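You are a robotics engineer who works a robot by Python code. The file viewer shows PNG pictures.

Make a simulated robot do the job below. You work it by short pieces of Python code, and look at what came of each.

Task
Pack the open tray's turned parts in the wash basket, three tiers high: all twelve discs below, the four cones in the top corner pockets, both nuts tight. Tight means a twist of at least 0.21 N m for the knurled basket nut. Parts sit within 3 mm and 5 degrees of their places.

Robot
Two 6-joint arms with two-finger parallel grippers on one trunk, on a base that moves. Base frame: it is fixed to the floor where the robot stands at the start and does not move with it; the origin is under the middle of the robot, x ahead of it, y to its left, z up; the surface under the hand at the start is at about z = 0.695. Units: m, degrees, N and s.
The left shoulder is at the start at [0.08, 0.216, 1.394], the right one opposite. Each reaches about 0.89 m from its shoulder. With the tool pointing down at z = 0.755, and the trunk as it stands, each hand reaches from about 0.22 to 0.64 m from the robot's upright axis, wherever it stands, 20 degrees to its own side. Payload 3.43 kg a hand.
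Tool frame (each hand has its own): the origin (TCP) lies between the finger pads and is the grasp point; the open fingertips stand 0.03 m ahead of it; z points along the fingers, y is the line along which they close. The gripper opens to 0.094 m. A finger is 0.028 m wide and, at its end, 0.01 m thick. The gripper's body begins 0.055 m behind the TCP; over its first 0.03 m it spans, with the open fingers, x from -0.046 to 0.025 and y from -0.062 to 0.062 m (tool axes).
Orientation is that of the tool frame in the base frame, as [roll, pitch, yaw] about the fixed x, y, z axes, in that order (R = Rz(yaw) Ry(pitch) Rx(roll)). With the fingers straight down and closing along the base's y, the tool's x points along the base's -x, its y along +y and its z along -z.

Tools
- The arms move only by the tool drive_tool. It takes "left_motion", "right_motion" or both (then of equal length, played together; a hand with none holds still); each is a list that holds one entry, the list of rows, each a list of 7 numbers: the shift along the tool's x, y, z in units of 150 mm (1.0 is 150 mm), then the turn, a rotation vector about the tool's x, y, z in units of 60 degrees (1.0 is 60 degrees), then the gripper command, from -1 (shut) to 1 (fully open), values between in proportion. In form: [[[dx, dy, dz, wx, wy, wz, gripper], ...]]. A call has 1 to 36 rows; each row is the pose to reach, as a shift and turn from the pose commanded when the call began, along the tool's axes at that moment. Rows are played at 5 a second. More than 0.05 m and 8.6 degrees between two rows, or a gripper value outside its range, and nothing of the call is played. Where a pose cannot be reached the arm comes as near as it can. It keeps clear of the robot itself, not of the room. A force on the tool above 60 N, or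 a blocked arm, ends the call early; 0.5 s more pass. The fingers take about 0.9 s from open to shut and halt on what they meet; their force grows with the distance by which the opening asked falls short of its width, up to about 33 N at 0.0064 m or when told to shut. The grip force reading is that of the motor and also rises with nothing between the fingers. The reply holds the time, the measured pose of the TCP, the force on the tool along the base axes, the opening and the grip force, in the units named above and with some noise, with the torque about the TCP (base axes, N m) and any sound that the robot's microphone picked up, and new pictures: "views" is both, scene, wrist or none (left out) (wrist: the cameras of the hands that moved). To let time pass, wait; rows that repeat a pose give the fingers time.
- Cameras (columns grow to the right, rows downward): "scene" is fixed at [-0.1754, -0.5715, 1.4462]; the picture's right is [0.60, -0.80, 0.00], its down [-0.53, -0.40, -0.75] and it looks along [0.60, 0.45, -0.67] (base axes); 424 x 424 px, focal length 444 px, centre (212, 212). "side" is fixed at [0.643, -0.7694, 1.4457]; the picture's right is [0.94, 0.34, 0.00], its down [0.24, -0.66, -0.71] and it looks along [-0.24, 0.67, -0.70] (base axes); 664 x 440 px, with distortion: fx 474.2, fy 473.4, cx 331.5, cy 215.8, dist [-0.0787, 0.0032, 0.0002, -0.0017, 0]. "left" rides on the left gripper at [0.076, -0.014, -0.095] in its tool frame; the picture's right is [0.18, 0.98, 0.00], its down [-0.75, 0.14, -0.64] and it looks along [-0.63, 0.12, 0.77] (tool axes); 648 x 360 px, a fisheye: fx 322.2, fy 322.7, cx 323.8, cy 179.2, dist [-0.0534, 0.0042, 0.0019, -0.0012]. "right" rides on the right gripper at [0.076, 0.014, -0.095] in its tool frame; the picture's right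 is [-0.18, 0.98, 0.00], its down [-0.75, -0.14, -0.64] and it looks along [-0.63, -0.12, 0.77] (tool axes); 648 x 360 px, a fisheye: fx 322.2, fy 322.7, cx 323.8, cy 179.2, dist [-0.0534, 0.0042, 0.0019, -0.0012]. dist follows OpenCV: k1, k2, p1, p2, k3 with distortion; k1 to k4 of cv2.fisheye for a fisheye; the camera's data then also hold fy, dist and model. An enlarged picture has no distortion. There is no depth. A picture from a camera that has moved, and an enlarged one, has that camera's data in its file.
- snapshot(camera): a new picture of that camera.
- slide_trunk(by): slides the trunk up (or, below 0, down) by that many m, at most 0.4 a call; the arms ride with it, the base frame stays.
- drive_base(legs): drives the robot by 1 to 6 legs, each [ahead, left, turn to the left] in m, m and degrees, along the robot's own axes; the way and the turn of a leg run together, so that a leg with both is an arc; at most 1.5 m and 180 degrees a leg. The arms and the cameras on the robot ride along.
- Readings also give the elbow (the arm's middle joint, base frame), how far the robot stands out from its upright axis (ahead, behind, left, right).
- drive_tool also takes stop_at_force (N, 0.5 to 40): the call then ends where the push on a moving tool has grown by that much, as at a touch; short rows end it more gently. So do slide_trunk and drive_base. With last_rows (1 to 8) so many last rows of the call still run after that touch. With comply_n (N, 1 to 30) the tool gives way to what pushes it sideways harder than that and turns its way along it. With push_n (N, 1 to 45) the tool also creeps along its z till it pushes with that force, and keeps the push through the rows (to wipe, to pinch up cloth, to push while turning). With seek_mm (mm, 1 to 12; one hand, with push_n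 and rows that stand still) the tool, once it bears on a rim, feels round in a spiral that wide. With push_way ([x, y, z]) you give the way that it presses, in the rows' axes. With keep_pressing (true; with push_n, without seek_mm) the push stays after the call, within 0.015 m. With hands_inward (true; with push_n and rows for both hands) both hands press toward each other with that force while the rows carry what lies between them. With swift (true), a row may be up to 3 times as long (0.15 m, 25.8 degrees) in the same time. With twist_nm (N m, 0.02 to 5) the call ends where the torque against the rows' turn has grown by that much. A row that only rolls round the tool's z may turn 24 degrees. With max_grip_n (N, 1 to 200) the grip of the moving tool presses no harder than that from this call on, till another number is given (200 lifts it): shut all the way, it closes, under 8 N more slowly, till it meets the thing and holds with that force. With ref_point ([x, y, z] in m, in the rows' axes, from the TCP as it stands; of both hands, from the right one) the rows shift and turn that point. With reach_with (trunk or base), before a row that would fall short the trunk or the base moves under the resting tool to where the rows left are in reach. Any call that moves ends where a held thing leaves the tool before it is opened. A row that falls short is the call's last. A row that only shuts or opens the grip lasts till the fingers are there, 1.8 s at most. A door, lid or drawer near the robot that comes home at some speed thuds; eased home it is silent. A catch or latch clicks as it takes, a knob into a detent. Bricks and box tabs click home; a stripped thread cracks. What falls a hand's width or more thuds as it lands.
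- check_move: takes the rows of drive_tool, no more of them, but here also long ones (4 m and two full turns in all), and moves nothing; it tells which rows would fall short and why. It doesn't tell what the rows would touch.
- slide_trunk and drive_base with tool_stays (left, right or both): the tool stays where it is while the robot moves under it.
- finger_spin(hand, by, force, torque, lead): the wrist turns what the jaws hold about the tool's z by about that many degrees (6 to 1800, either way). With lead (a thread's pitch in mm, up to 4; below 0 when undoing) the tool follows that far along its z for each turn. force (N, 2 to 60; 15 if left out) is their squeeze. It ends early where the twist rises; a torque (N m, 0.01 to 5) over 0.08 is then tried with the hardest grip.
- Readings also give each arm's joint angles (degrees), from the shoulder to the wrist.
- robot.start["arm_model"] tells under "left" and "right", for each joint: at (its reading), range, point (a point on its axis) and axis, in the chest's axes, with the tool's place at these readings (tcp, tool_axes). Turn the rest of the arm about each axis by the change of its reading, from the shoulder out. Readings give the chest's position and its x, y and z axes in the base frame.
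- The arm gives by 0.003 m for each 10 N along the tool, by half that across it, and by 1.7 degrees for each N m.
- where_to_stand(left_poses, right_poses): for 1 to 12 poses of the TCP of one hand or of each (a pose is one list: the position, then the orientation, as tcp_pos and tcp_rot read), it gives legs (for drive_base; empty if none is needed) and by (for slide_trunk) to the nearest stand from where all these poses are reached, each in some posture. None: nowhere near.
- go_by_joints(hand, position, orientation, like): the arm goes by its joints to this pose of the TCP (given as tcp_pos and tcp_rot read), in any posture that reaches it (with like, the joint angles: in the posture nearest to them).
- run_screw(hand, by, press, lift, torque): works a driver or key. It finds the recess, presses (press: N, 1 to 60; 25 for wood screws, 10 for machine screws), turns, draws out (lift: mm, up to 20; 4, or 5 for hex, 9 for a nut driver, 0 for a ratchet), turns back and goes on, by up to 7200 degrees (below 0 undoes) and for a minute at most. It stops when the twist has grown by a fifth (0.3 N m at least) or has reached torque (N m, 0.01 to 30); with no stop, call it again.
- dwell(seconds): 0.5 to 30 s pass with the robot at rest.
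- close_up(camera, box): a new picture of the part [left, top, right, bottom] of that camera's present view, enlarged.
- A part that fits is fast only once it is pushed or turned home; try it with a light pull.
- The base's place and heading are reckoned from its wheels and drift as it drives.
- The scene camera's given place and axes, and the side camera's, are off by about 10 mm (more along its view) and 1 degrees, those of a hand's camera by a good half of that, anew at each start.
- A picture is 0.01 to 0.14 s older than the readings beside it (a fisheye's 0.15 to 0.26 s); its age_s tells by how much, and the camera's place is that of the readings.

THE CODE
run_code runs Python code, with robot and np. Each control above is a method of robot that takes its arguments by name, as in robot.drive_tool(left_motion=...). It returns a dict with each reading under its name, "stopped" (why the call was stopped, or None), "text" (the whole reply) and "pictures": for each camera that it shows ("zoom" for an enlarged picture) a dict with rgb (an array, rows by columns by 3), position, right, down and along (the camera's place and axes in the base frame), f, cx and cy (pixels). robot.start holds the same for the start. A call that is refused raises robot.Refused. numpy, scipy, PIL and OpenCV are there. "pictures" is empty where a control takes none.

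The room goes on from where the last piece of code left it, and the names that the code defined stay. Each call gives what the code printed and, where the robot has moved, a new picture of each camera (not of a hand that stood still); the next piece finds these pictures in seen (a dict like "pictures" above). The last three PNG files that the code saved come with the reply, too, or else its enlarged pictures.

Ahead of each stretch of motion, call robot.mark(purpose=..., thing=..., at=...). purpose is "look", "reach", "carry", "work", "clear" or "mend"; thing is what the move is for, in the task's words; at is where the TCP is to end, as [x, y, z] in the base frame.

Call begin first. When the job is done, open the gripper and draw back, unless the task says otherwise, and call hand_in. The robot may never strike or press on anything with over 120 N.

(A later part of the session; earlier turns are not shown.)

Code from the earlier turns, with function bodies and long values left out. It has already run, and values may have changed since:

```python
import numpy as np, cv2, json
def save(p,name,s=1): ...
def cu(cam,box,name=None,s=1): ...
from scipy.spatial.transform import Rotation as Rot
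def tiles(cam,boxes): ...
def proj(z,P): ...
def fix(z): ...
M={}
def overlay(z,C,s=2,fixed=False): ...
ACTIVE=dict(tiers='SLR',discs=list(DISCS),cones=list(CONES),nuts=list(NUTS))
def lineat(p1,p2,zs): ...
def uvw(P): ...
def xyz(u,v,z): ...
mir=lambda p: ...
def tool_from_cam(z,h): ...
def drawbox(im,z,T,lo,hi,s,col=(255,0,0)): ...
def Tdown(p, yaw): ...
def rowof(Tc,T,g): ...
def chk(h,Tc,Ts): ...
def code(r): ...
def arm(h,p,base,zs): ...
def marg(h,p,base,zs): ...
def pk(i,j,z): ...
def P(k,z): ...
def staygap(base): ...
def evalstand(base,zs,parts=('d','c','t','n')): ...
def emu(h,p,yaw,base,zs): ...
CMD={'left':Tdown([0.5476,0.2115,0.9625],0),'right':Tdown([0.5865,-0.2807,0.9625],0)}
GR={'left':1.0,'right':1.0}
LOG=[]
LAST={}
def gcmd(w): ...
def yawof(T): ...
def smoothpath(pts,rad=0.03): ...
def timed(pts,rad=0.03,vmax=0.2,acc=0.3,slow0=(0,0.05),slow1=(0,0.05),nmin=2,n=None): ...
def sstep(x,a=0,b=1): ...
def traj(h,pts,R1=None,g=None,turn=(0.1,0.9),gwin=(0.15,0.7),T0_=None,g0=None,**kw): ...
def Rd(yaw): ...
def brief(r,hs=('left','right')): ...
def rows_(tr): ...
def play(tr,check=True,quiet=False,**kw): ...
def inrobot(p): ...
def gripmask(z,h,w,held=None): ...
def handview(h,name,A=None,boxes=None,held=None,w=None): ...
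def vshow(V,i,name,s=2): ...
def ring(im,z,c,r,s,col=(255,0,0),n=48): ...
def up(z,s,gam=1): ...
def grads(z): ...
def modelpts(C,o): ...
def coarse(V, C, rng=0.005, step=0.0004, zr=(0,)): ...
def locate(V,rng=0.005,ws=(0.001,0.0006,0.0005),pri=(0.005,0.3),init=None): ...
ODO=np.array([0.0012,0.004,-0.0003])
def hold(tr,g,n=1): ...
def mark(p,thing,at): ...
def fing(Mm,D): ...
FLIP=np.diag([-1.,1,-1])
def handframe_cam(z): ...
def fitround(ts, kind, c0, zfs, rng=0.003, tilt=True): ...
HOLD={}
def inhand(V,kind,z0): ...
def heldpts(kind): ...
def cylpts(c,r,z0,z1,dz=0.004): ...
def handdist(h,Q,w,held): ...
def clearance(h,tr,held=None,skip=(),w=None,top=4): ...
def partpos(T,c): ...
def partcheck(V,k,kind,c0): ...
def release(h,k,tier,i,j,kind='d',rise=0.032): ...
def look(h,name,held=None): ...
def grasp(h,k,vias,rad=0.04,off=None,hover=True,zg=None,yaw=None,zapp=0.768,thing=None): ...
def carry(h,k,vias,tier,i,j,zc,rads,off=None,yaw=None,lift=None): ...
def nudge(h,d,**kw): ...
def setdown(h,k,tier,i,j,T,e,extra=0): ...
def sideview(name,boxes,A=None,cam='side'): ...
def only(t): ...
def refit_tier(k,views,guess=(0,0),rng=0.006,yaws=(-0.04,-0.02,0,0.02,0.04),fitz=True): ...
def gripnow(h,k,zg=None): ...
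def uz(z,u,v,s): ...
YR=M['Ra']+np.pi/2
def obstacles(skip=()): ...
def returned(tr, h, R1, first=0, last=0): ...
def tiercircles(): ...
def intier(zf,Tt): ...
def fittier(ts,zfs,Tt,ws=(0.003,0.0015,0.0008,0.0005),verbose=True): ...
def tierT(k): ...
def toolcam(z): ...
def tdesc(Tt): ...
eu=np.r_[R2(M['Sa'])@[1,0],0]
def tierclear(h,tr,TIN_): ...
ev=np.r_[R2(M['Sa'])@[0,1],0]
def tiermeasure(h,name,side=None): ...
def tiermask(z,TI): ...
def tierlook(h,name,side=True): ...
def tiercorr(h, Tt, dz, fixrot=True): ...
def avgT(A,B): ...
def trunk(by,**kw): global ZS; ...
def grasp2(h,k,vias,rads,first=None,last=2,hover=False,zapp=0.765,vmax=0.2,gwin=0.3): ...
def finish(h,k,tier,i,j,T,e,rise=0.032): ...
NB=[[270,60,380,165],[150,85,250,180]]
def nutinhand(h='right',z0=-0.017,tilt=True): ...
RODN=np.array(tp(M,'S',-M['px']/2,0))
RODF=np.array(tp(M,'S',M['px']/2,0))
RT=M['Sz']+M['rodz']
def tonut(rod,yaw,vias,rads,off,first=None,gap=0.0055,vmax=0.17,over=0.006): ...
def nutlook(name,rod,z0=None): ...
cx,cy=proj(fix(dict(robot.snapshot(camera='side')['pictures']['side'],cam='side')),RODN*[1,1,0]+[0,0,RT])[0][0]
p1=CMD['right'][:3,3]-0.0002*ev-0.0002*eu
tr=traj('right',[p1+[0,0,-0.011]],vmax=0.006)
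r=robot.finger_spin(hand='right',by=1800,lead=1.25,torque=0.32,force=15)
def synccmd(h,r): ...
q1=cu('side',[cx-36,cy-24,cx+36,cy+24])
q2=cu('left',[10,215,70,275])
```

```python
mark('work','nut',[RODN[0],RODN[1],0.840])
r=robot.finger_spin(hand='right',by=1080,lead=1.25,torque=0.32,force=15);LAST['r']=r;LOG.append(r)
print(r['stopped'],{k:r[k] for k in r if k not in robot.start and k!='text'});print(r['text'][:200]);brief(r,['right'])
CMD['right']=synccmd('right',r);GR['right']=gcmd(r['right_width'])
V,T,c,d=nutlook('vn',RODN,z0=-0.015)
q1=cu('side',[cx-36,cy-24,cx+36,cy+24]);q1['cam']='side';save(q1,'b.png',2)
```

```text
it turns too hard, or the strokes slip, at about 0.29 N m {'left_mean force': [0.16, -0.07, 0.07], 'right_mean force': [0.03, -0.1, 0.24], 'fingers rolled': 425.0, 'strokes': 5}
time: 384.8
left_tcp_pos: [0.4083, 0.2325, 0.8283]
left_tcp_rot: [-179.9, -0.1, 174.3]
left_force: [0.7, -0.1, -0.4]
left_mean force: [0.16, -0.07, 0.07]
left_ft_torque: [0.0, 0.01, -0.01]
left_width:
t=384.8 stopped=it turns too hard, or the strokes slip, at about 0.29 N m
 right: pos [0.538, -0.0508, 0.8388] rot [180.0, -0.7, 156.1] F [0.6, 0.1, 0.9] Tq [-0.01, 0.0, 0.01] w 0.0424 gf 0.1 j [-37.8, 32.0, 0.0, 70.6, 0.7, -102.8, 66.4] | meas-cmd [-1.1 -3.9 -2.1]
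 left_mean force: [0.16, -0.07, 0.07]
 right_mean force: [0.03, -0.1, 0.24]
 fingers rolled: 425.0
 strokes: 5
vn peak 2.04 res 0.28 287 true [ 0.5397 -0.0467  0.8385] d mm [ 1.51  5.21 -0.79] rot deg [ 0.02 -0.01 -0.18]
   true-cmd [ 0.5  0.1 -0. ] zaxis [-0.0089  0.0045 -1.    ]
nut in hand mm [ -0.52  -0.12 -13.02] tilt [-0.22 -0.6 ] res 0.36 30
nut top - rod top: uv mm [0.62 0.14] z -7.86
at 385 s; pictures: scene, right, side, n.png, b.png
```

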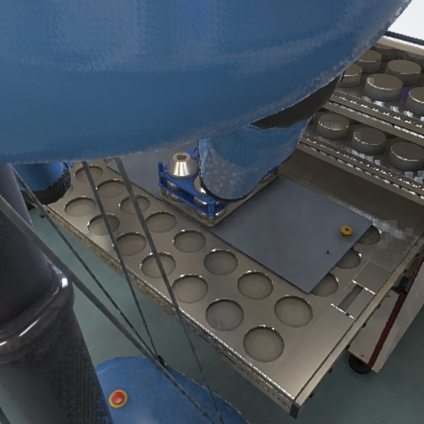

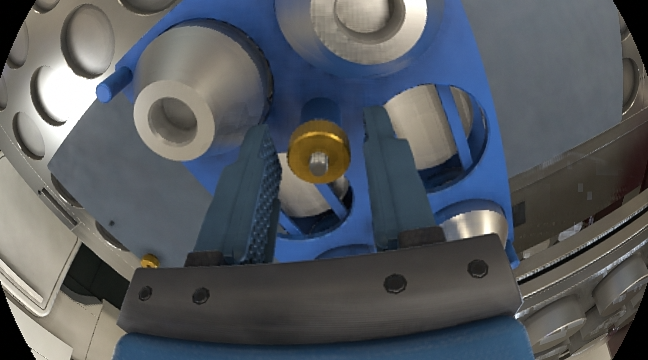

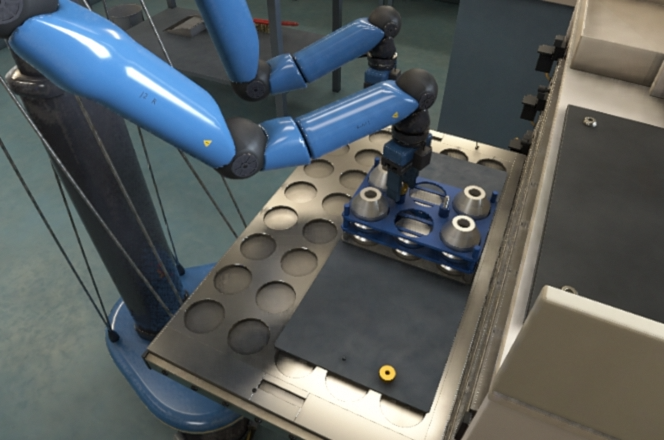

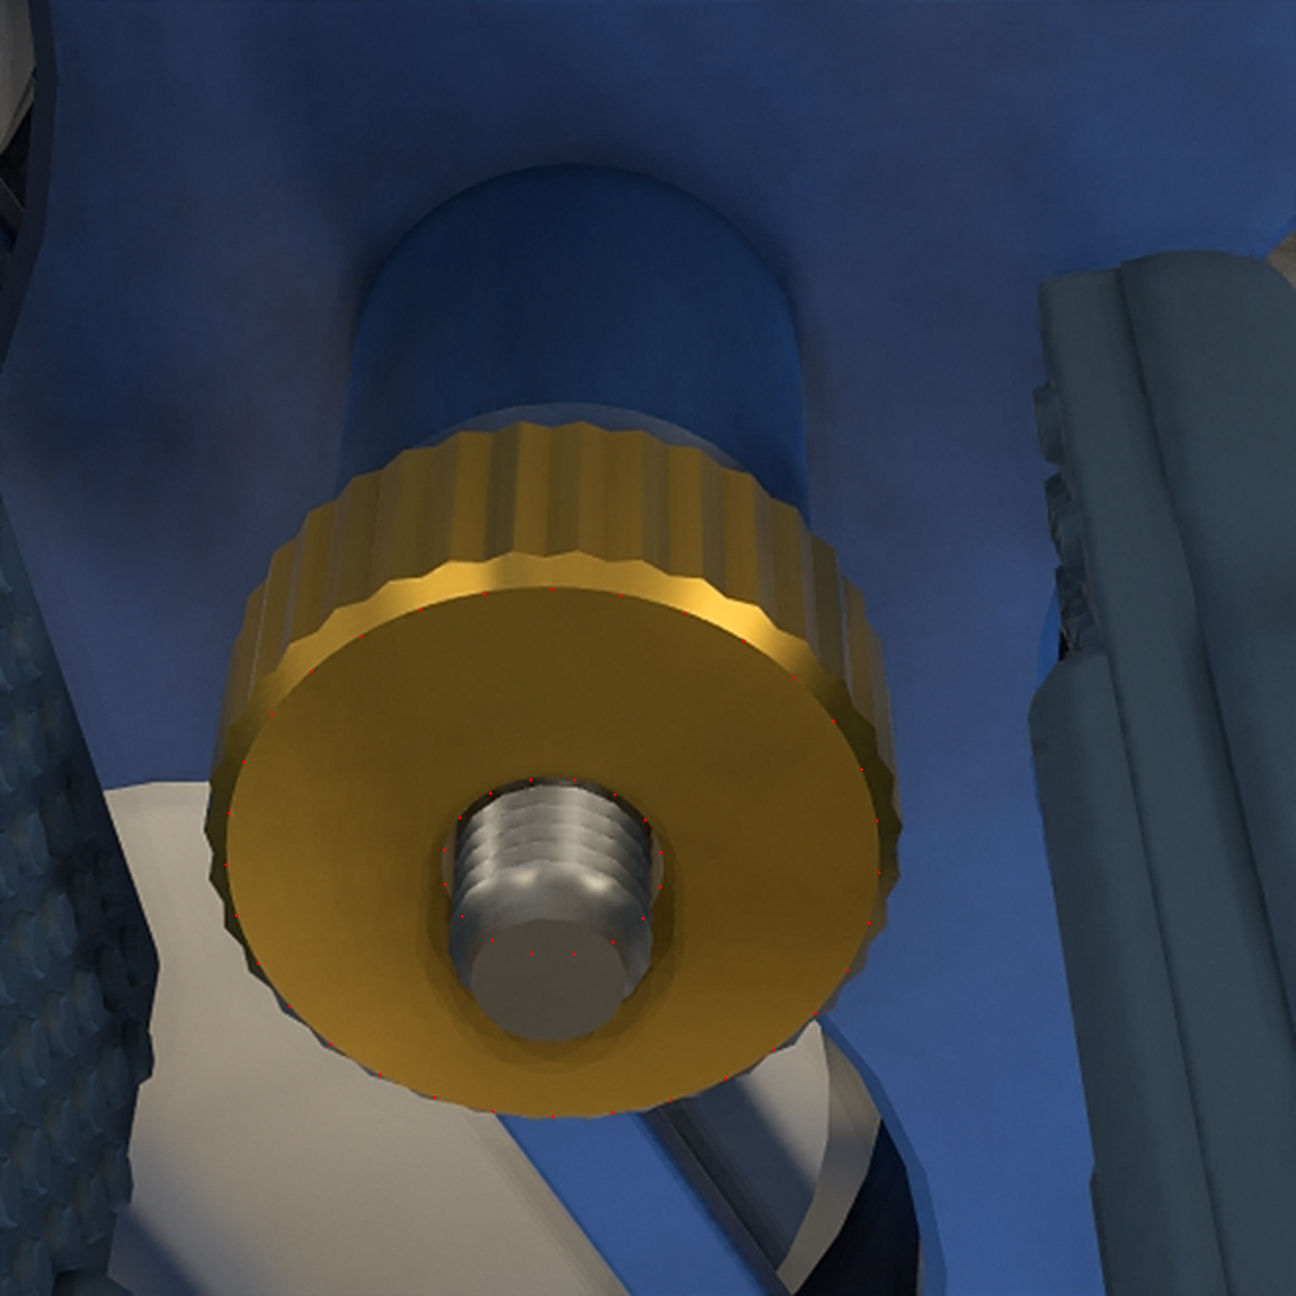

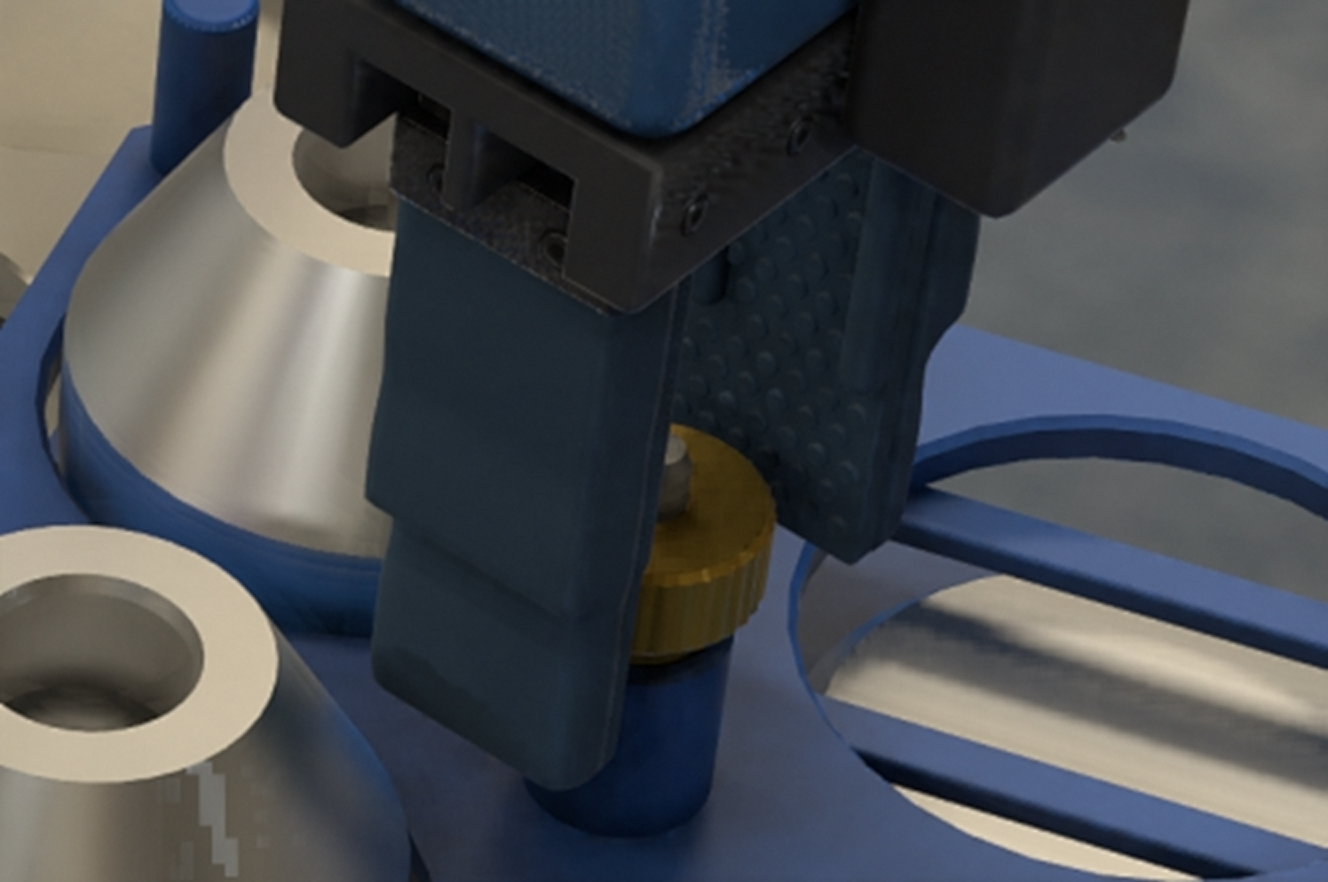

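```python
yaw0=np.radians(r['right_tcp_rot'][2]+0.2-180)
CMD['right']=Tdown(T[:3,3]-[0.0015,0.0015,0.001],yaw0)
M['nnx'],M['nny'],M['nnz']=RODN[0],RODN[1],RT-0.0079;ACTIVE['nuts']=['nn','nf']
p0=CMD['right'][:3,3];p=P('nf',0.765)-[0.0014,0.0003,0.003]
tr=traj('right',[[p0[0],p0[1],0.876],xyz(0.0,-0.075,0.868),xyz(0.035,-0.22,0.825),[p[0],p[1],0.79],p],None,gcmd(0.044),rad=[0.006,0.03,0.06,0.02],vmax=0.13,slow0=(0.02,0.06),slow1=(0.006,0.04))
tr=returned(tr,'right',Rd(YR),4,1)
assert clearance('right',tr,top=6)>0.004
tr=hold(tr,gcmd(0.044),4);ck=robot.check_move(**rows_({'right':tr}))['text'];assert 'every row' in ck,ck
mark('reach','nut',P('nf',0.7345))
r=play({'right':tr})
ACTIVE['nuts']=['nf']
z=tiles('right',[NB[0]])[0];z['mask']=gripmask(z,'right',0.044)
c,tl,m,n=fitround([z],'n',[0,0,-0.051],[handframe_cam(z)],rng=0.006,tilt=False);print(c*1000,tl,m,n)
save(overlay(handframe_cam(z),{'nXt':(*c,M['rn']),'nXi':(*c,M['rni'])},2,True),'n.png')
q1=cu('side',[cx-36,cy-24,cx+36,cy+24]);q1['cam']='side';save(q1,'b.png',2)
```

```text
rows 21 clear: c02 4.8@0, nn 5.7@0, Lhub-1 8.5@0, rod-1 10.3@4, c01 14.0@0, nf 15.3@20
t=389.9 stopped=None
 right: pos [0.608, -0.399, 0.7632] rot [179.5, 0.2, -96.0] F [0.5, -1.2, 0.1] Tq [0.02, 0.01, 0.0] w 0.0442 gf 0.0 j [2.5, 18.5, 0.0, 78.6, 0.3, -97.6, -81.9] | meas-cmd [-1.5 -3.3  1.2]
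 left_mean force: [-0.34, -0.35, 0.3]
 right_mean force: [0.02, 0.1, -0.12]
 right joints allow a turn about the tool's z of: [250.0, -90.0]
[ -1.1631  -4.0067 -45.7431] [-0.0001  0.    ] 0.27070756136976176 32
at 390 s; pictures: scene, right, side, n.png, b.png
```

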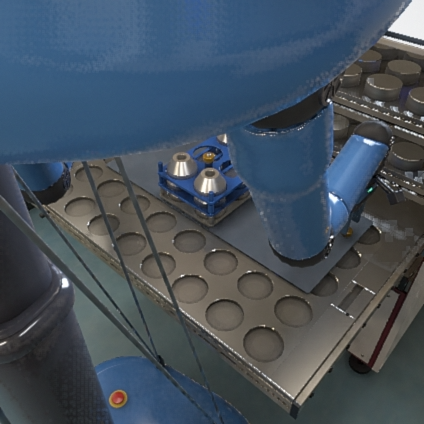

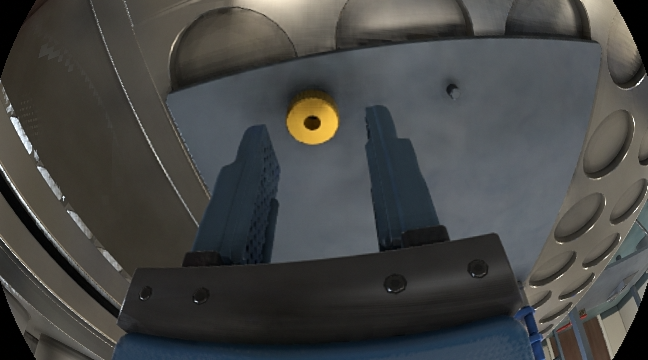

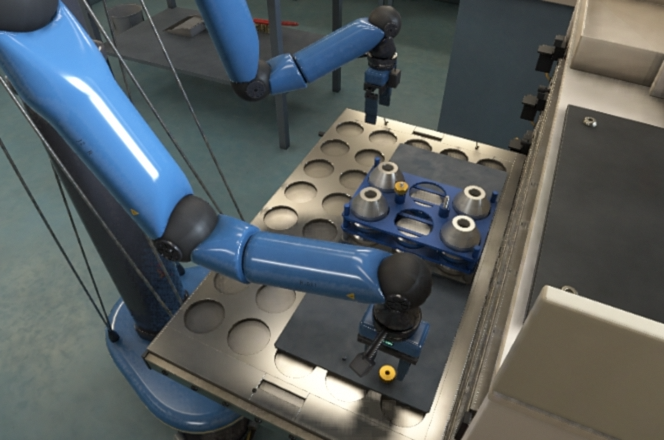

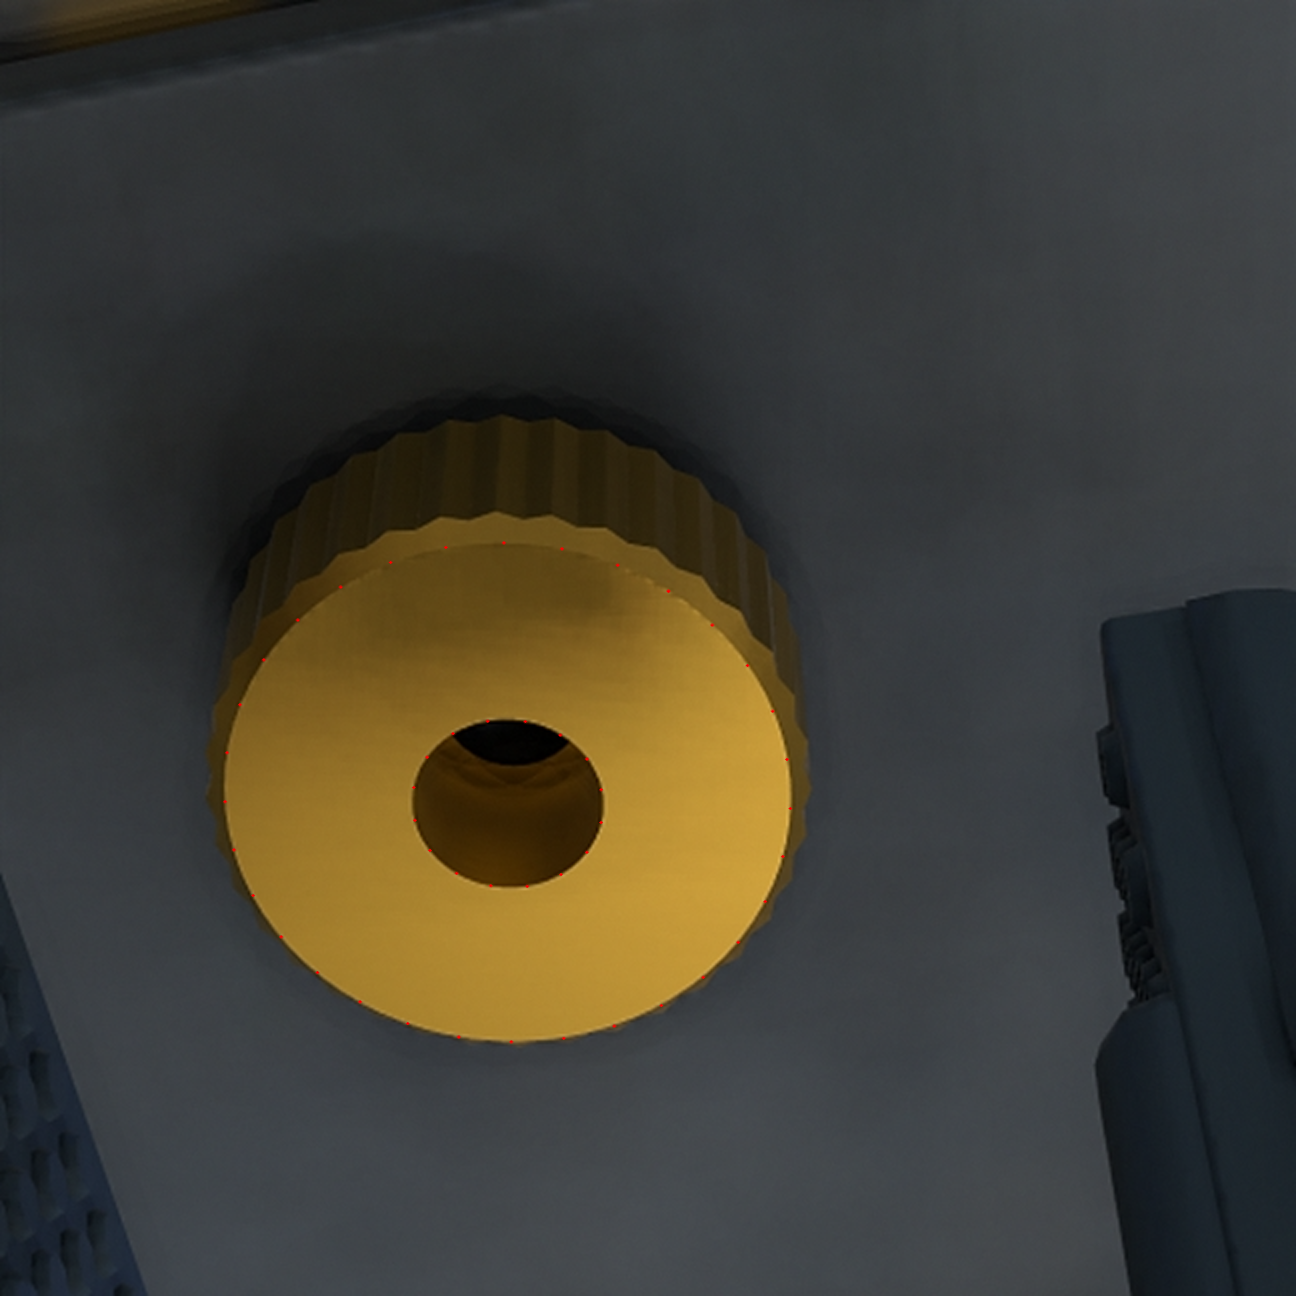

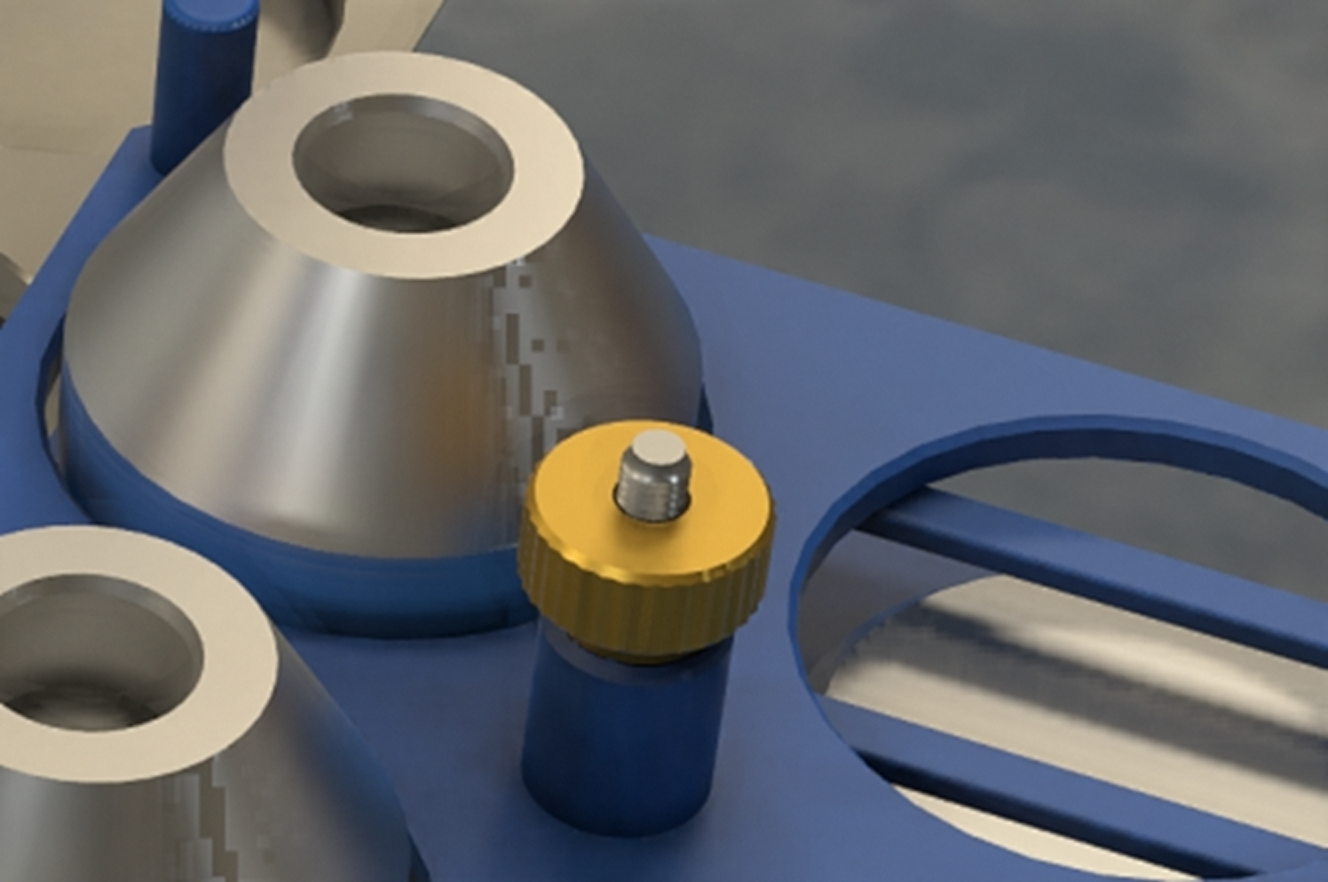

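```python
Rm=Rot.from_euler('xyz',r['right_tcp_rot'],degrees=True).as_matrix();Rref=Rot.from_euler('xyz',[-179.95,-0.1,-96.0],degrees=True).as_matrix()
CMD['right'][:3,:3]=Rm@Rref.T@Rd(YR)
dv=Rm@FLIP@c;p=CMD['right'][:3,3]+dv+[0,0,0.0162];print(dv,p)
tr=traj('right',[[p[0],p[1],p[2]+0.02],p],Rd(YR),rad=0.005,vmax=0.04,slow1=(0.008,0.03),turn=(0.0,0.6))
r=play({'right':hold(tr,gcmd(0.044),3)})
c,tl=nutinhand(tilt=False)
```

```text
[ 0.0035 -0.0014 -0.0458] [ 0.613  -0.397   0.7324]
t=391.6 stopped=None
 right: pos [0.6092, -0.3996, 0.7332] rot [179.7, -0.1, -96.1] F [-0.1, -0.8, 0.3] Tq [-0.03, 0.01, 0.0] w 0.0442 gf 0.0 j [2.5, 19.0, 0.0, 72.2, -0.1, -91.4, -81.9] | meas-cmd [-3.8 -2.6  0.8]
 left_mean force: [0.13, -0.05, 0.11]
 right_mean force: [0.38, 0.13, 0.17]
 right joints allow a turn about the tool's z of: [250.0, -90.0]
nut in hand mm [  0.37  -1.24 -13.88] tilt [-0.  0.] res 0.13 32
at 392 s; pictures: scene, right, side, n.png
```

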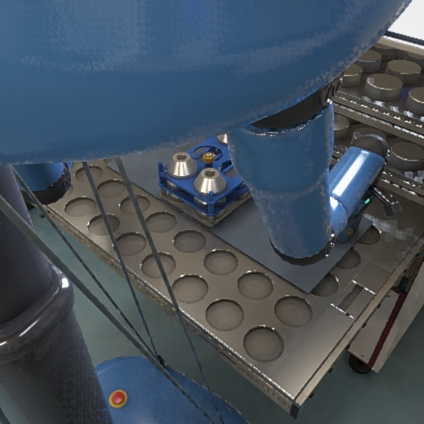

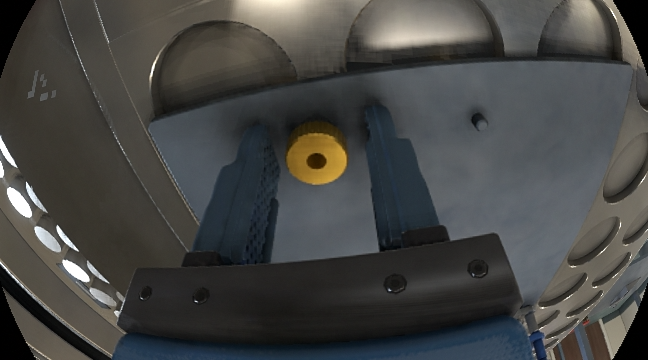

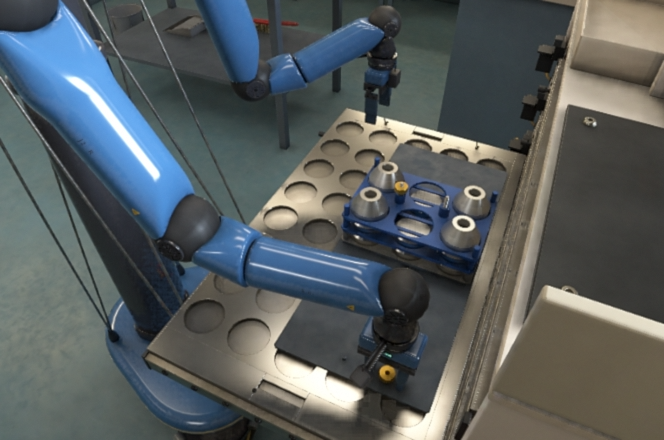

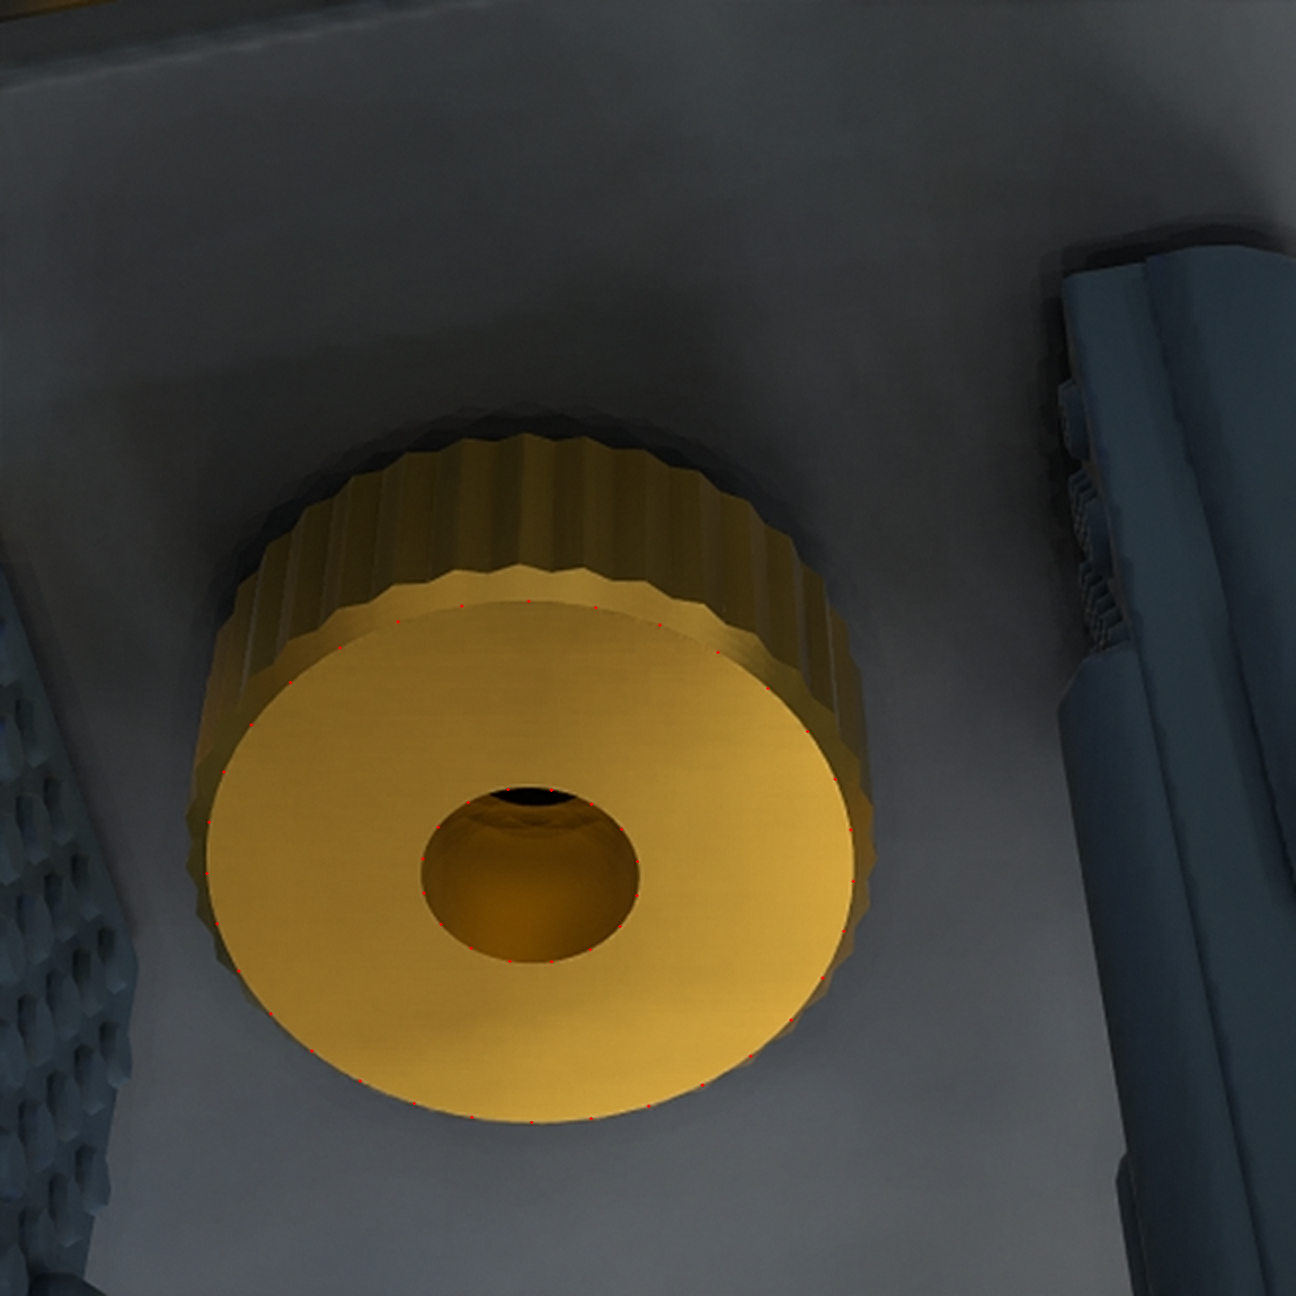

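```python
T_=CMD['right'].copy();T_[:3,3]+=Rd(YR)@FLIP@np.array([0.5*c[0],0.9*c[1],0])+[0,0,0.0017]
r=play({'right':[(T_,gcmd(0.044)),(T_,gcmd(0.044)),(T_,-1),(T_,-1),(T_,-1)]})
ACTIVE['nuts']=['nn']
c,tl=nutinhand(z0=-0.015);HOLD['right']=c
```

```text
t=393.4 stopped=None
 right: pos [0.6111, -0.3987, 0.7344] rot [179.7, -0.2, -96.0] F [0.1, 0.5, 0.1] Tq [0.0, 0.0, 0.0] w 0.0268 gf 33.5 j [2.4, 19.2, 0.0, 72.1, -0.1, -91.7, -81.9] | meas-cmd [-3.  -1.7  0.3]
 left_mean force: [-0.17, 0.02, 0.04]
 right_mean force: [-0.03, 0.03, 0.15]
 right joints allow a turn about the tool's z of: [250.0, -90.0]
nut in hand mm [ -0.6    0.19 -14.83] tilt [-0.25  0.12] res 0.09 22
at 393 s; pictures: scene, right, side, n.png
```

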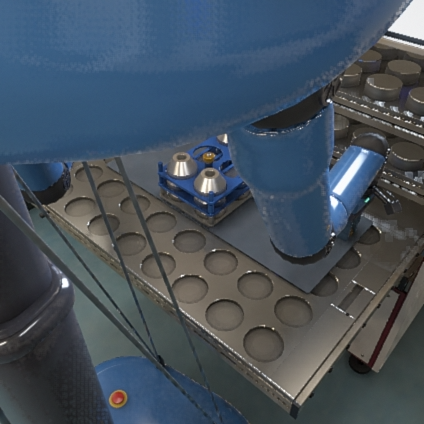

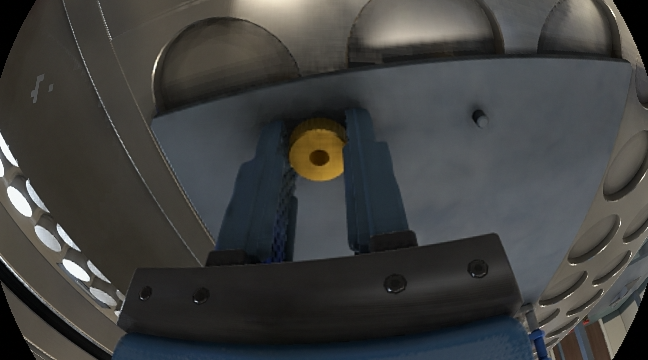

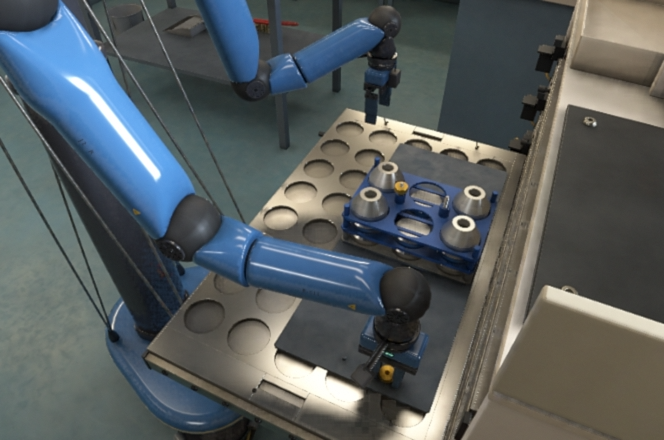

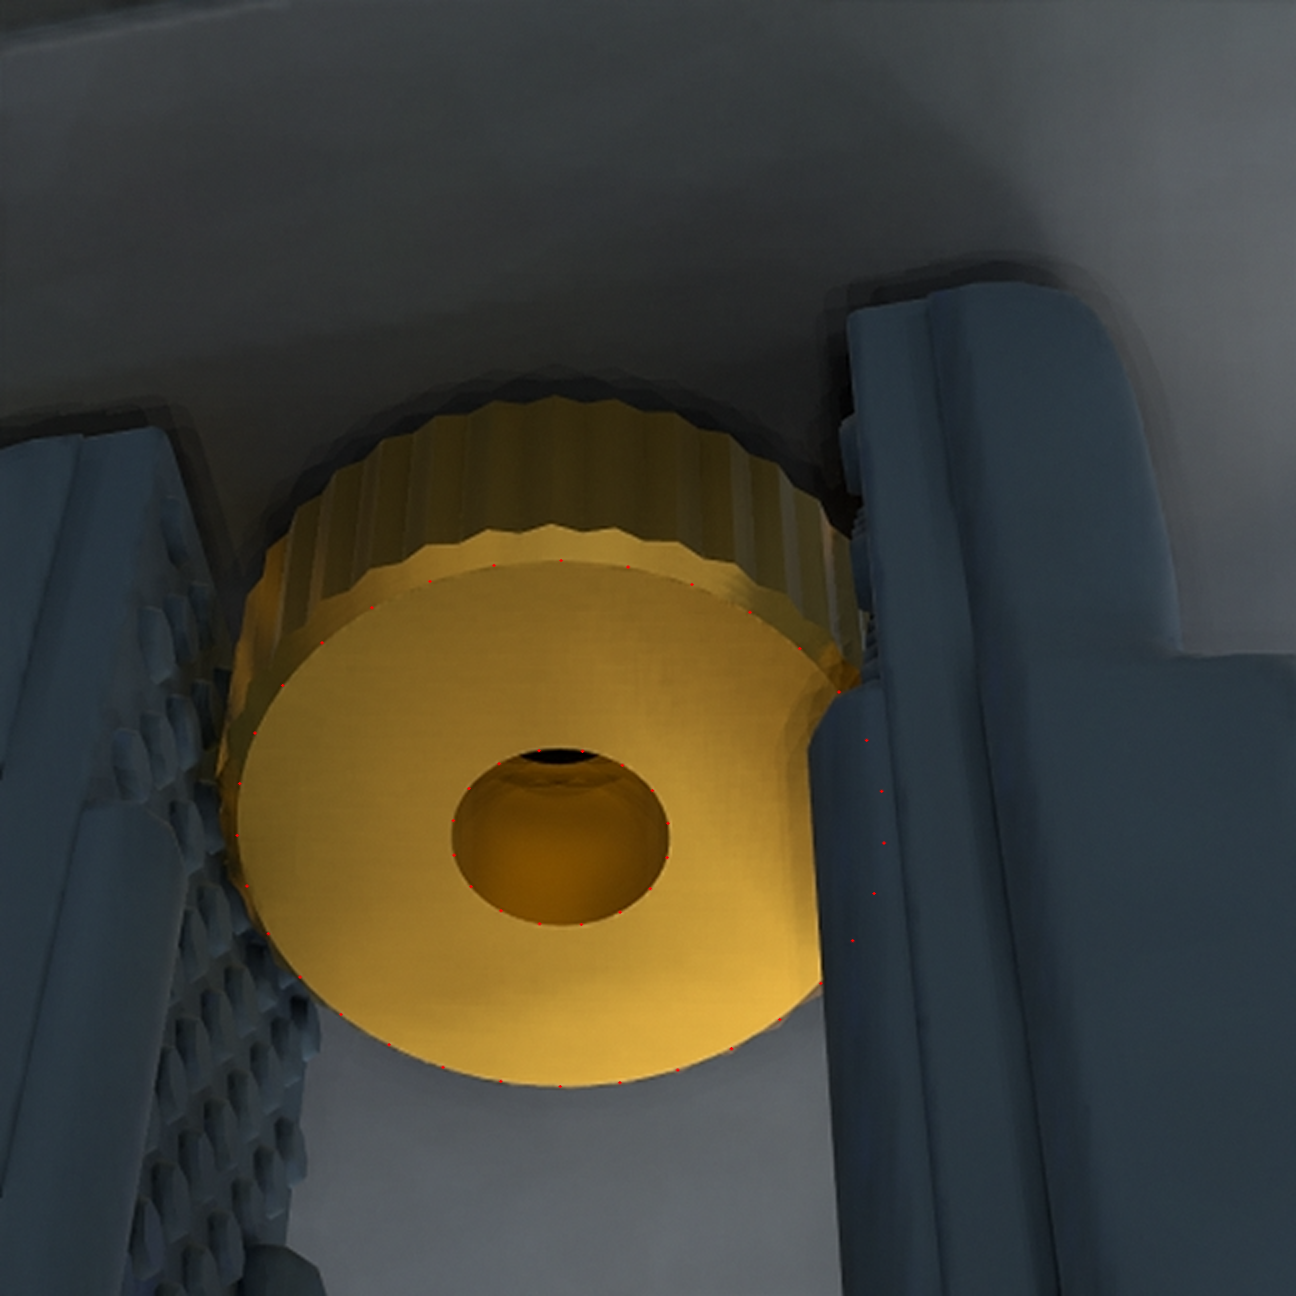

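```python
r=tonut(RODF,YR,[xyz(0.04,-0.17,0.845),xyz(0.04,-0.05,0.876)],[0.035,0.06,0.03,0.006],np.array([-0.001,0.0033,-0.0005]),gap=0.0035)
V,T,c,d=nutlook('pf',RODF)
cx,cy=proj(fix(dict(robot.snapshot(camera='side')['pictures']['side'],cam='side')),RODF*[1,1,0]+[0,0,RT])[0][0]
q1=cu('side',[cx-36,cy-28,cx+36,cy+20]);q1['cam']='side';save(q1,'b.png',2)
```

```text
rows 17 clear: rod1 3.8@16, c12 21.0@11, c11 28.1@16, Lhub1 28.2@16
t=397.7 stopped=None
 right: pos [0.6331, -0.0603, 0.8706] rot [179.9, 0.0, -96.2] F [0.5, 0.1, -0.4] Tq [0.01, -0.01, 0.04] w 0.0268 gf 32.6 j [-31.3, 46.4, 0.0, 50.2, 0.0, -96.6, -48.1] | meas-cmd [-1.  -1.4 -0.5]
 left_mean force: [-0.12, -0.21, 0.16]
 right_mean force: [0.31, -0.34, -0.32]
 right joints allow a turn about the tool's z of: [220.0, -120.0]
pf peak 2.09 res 0.40 679 true [ 0.6335 -0.0558  0.8697] d mm [-0.37  4.98 -0.91] rot deg [ 0.01 -0.16 -0.1 ]
   true-cmd [-0.6  3.1 -1.4] zaxis [ 0.0023  0.0022 -1.    ]
nut in hand mm [ -0.56   0.18 -14.86] tilt [-0.3   0.13] res 0.11 23
nut top - rod top: uv mm [ 0.44 -0.04] z 21.56
at 398 s; pictures: scene, right, side, n.png, b.png
```

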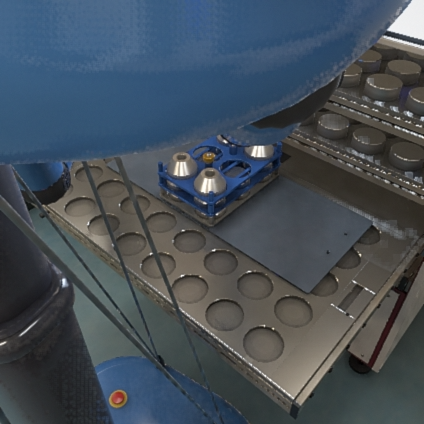

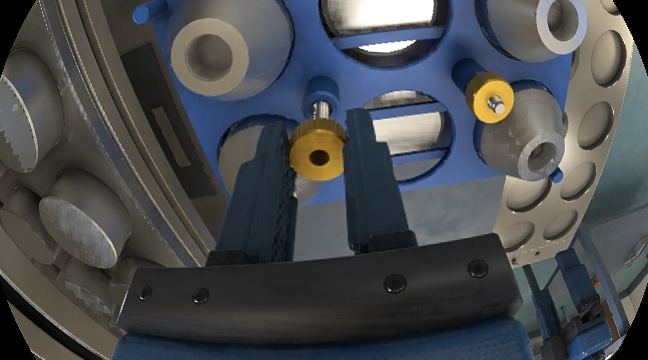

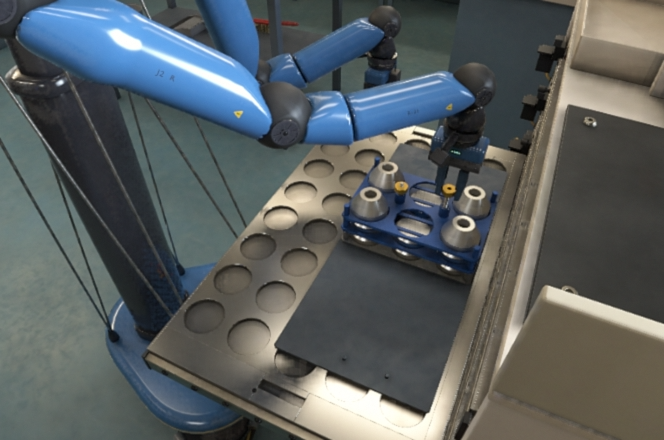

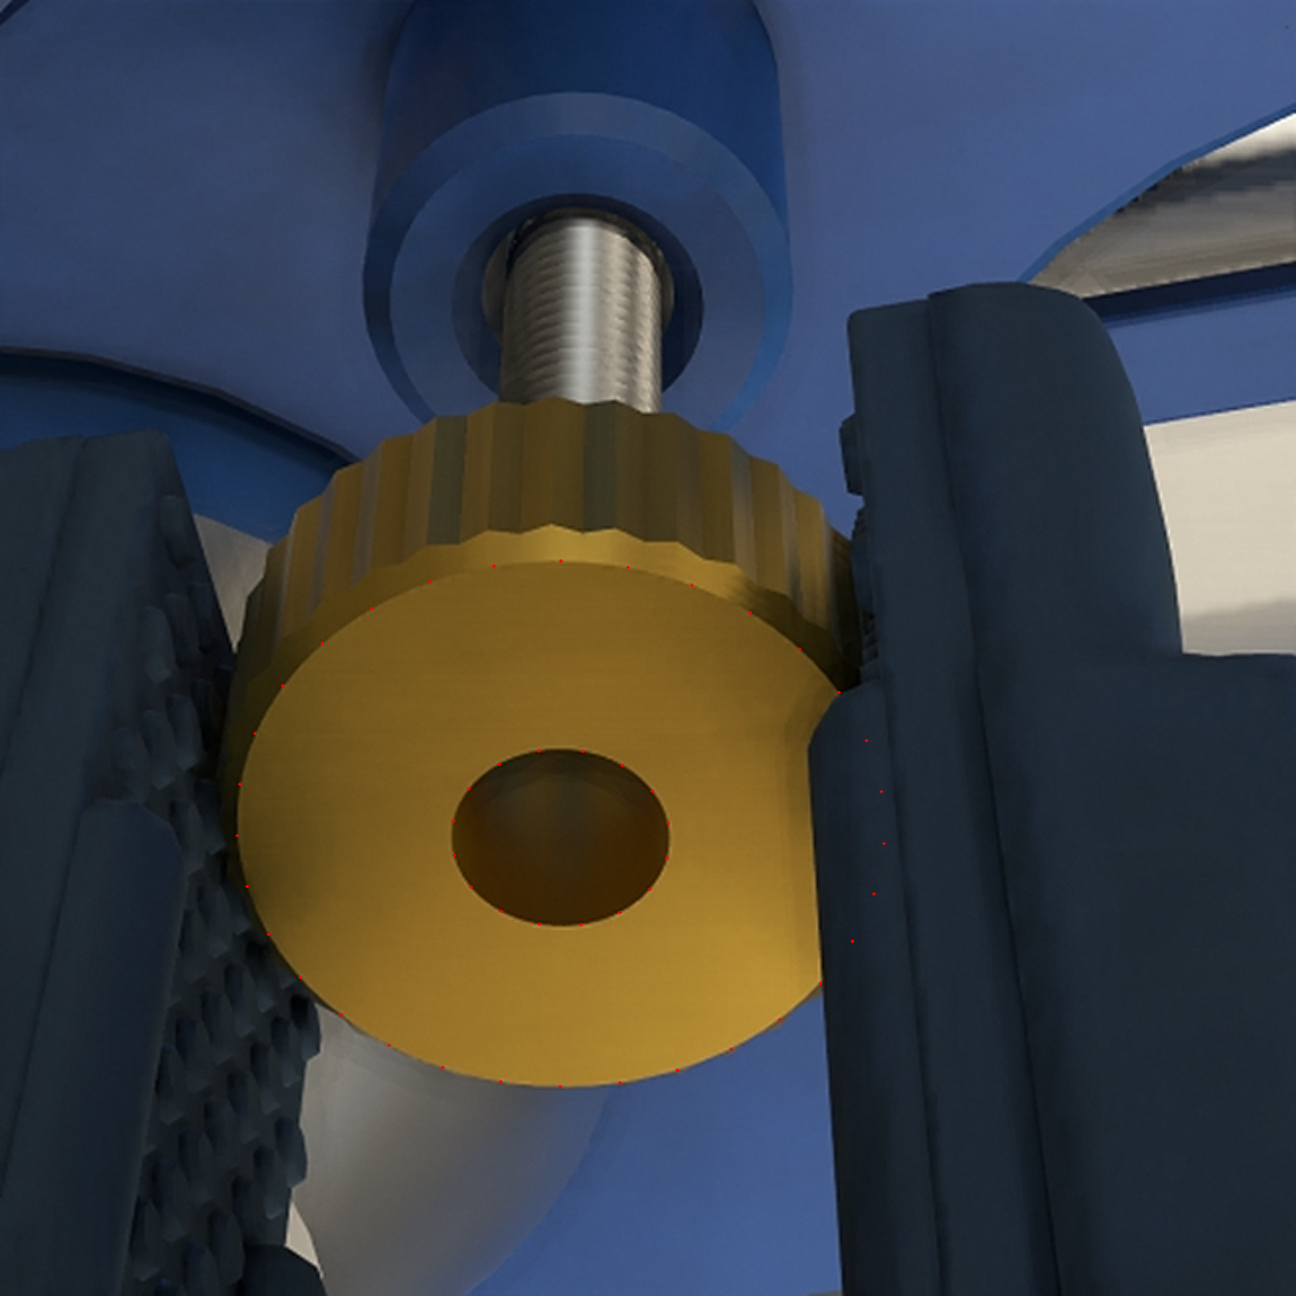

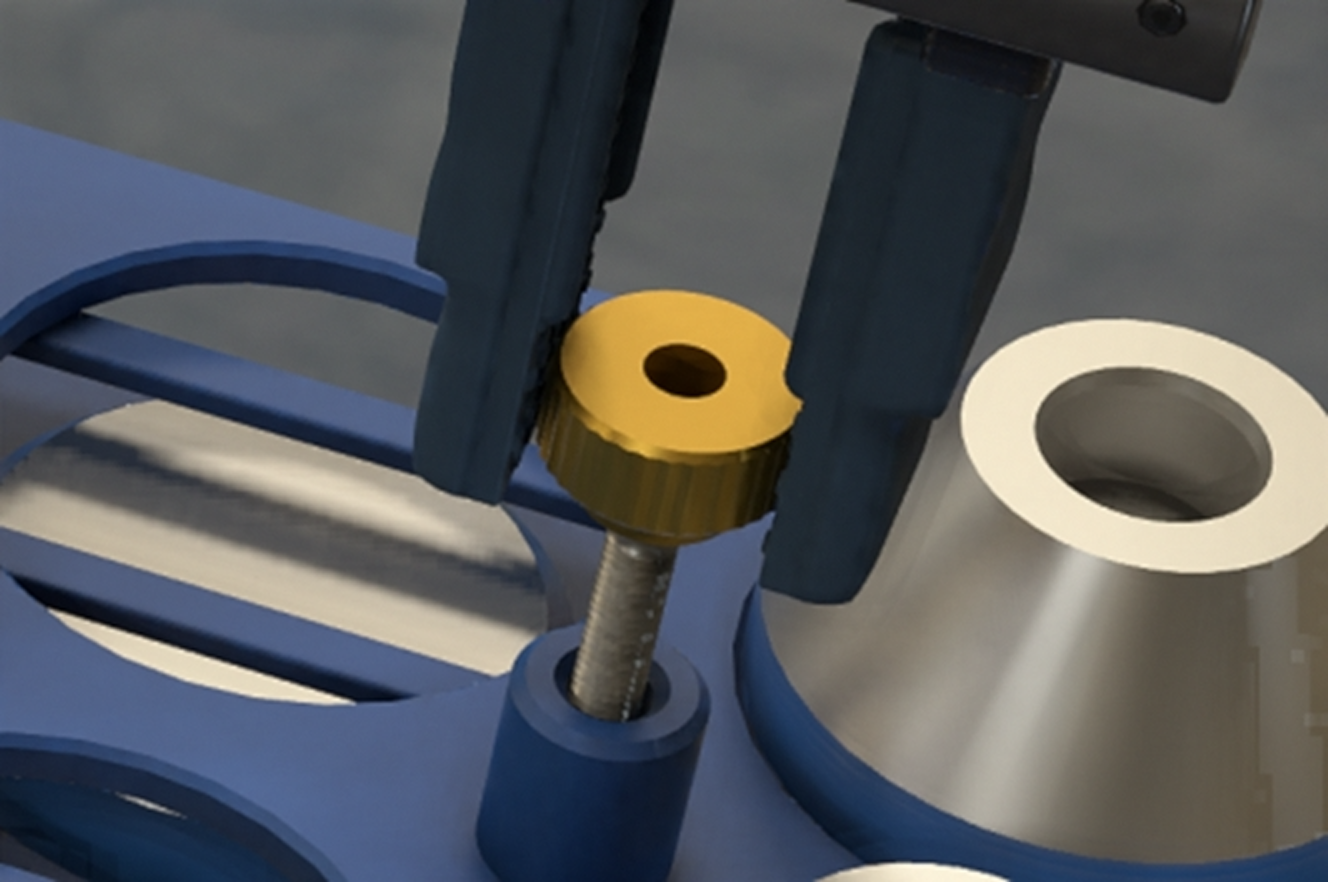

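```python
p1=CMD['right'][:3,3]+0.0003*ev
tr=traj('right',[p1+[0,0,-0.029]],vmax=0.012,slow0=(0.008,0.008),slow1=(0.008,0.006))
r=play({'right':hold(tr,-1,2)},stop_at_force=3)
V,T,c,d=nutlook('sf',RODF)
q1=cu('side',[cx-36,cy-28,cx+36,cy+20]);q1['cam']='side';save(q1,'b.png',2)
```

```text
t=399.6 stopped=stopped in row 7 (right hand): the force on the tool changed by as much as was asked; the commanded pose now lies on the row's line, as far along as the tool got
 right: pos [0.6333, -0.06, 0.864] rot [179.8, 0.0, -96.2] F [-2.1, 1.6, -1.3] Tq [0.06, 0.02, 0.02] w 0.0268 gf 32.3 j [-31.2, 46.5, 0.0, 48.8, 0.1, -95.4, -48.2] | meas-cmd [-0.8 -1.4 21.9]
 right joints allow a turn about the tool's z of: [220.0, -120.0]
 stopped in row 7 (right hand): the force on the tool changed by as much as was asked; the commanded pose now lies on the row's line, as far along as the tool got
sf peak 2.00 res 0.39 656 true [ 0.6338 -0.0559  0.8631] d mm [ 0.93  5.38 -0.42] rot deg [-0.02 -0.09 -0.19]
   true-cmd [-0.4  2.7 20.9] zaxis [ 0.0002  0.0027 -1.    ]
nut in hand mm [ -0.49   0.17 -14.96] tilt [-0.22  0.06] res 0.08 23
nut top - rod top: uv mm [ 0.68 -0.08] z 14.81
at 400 s; pictures: scene, right, side, n.png, b.png
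```

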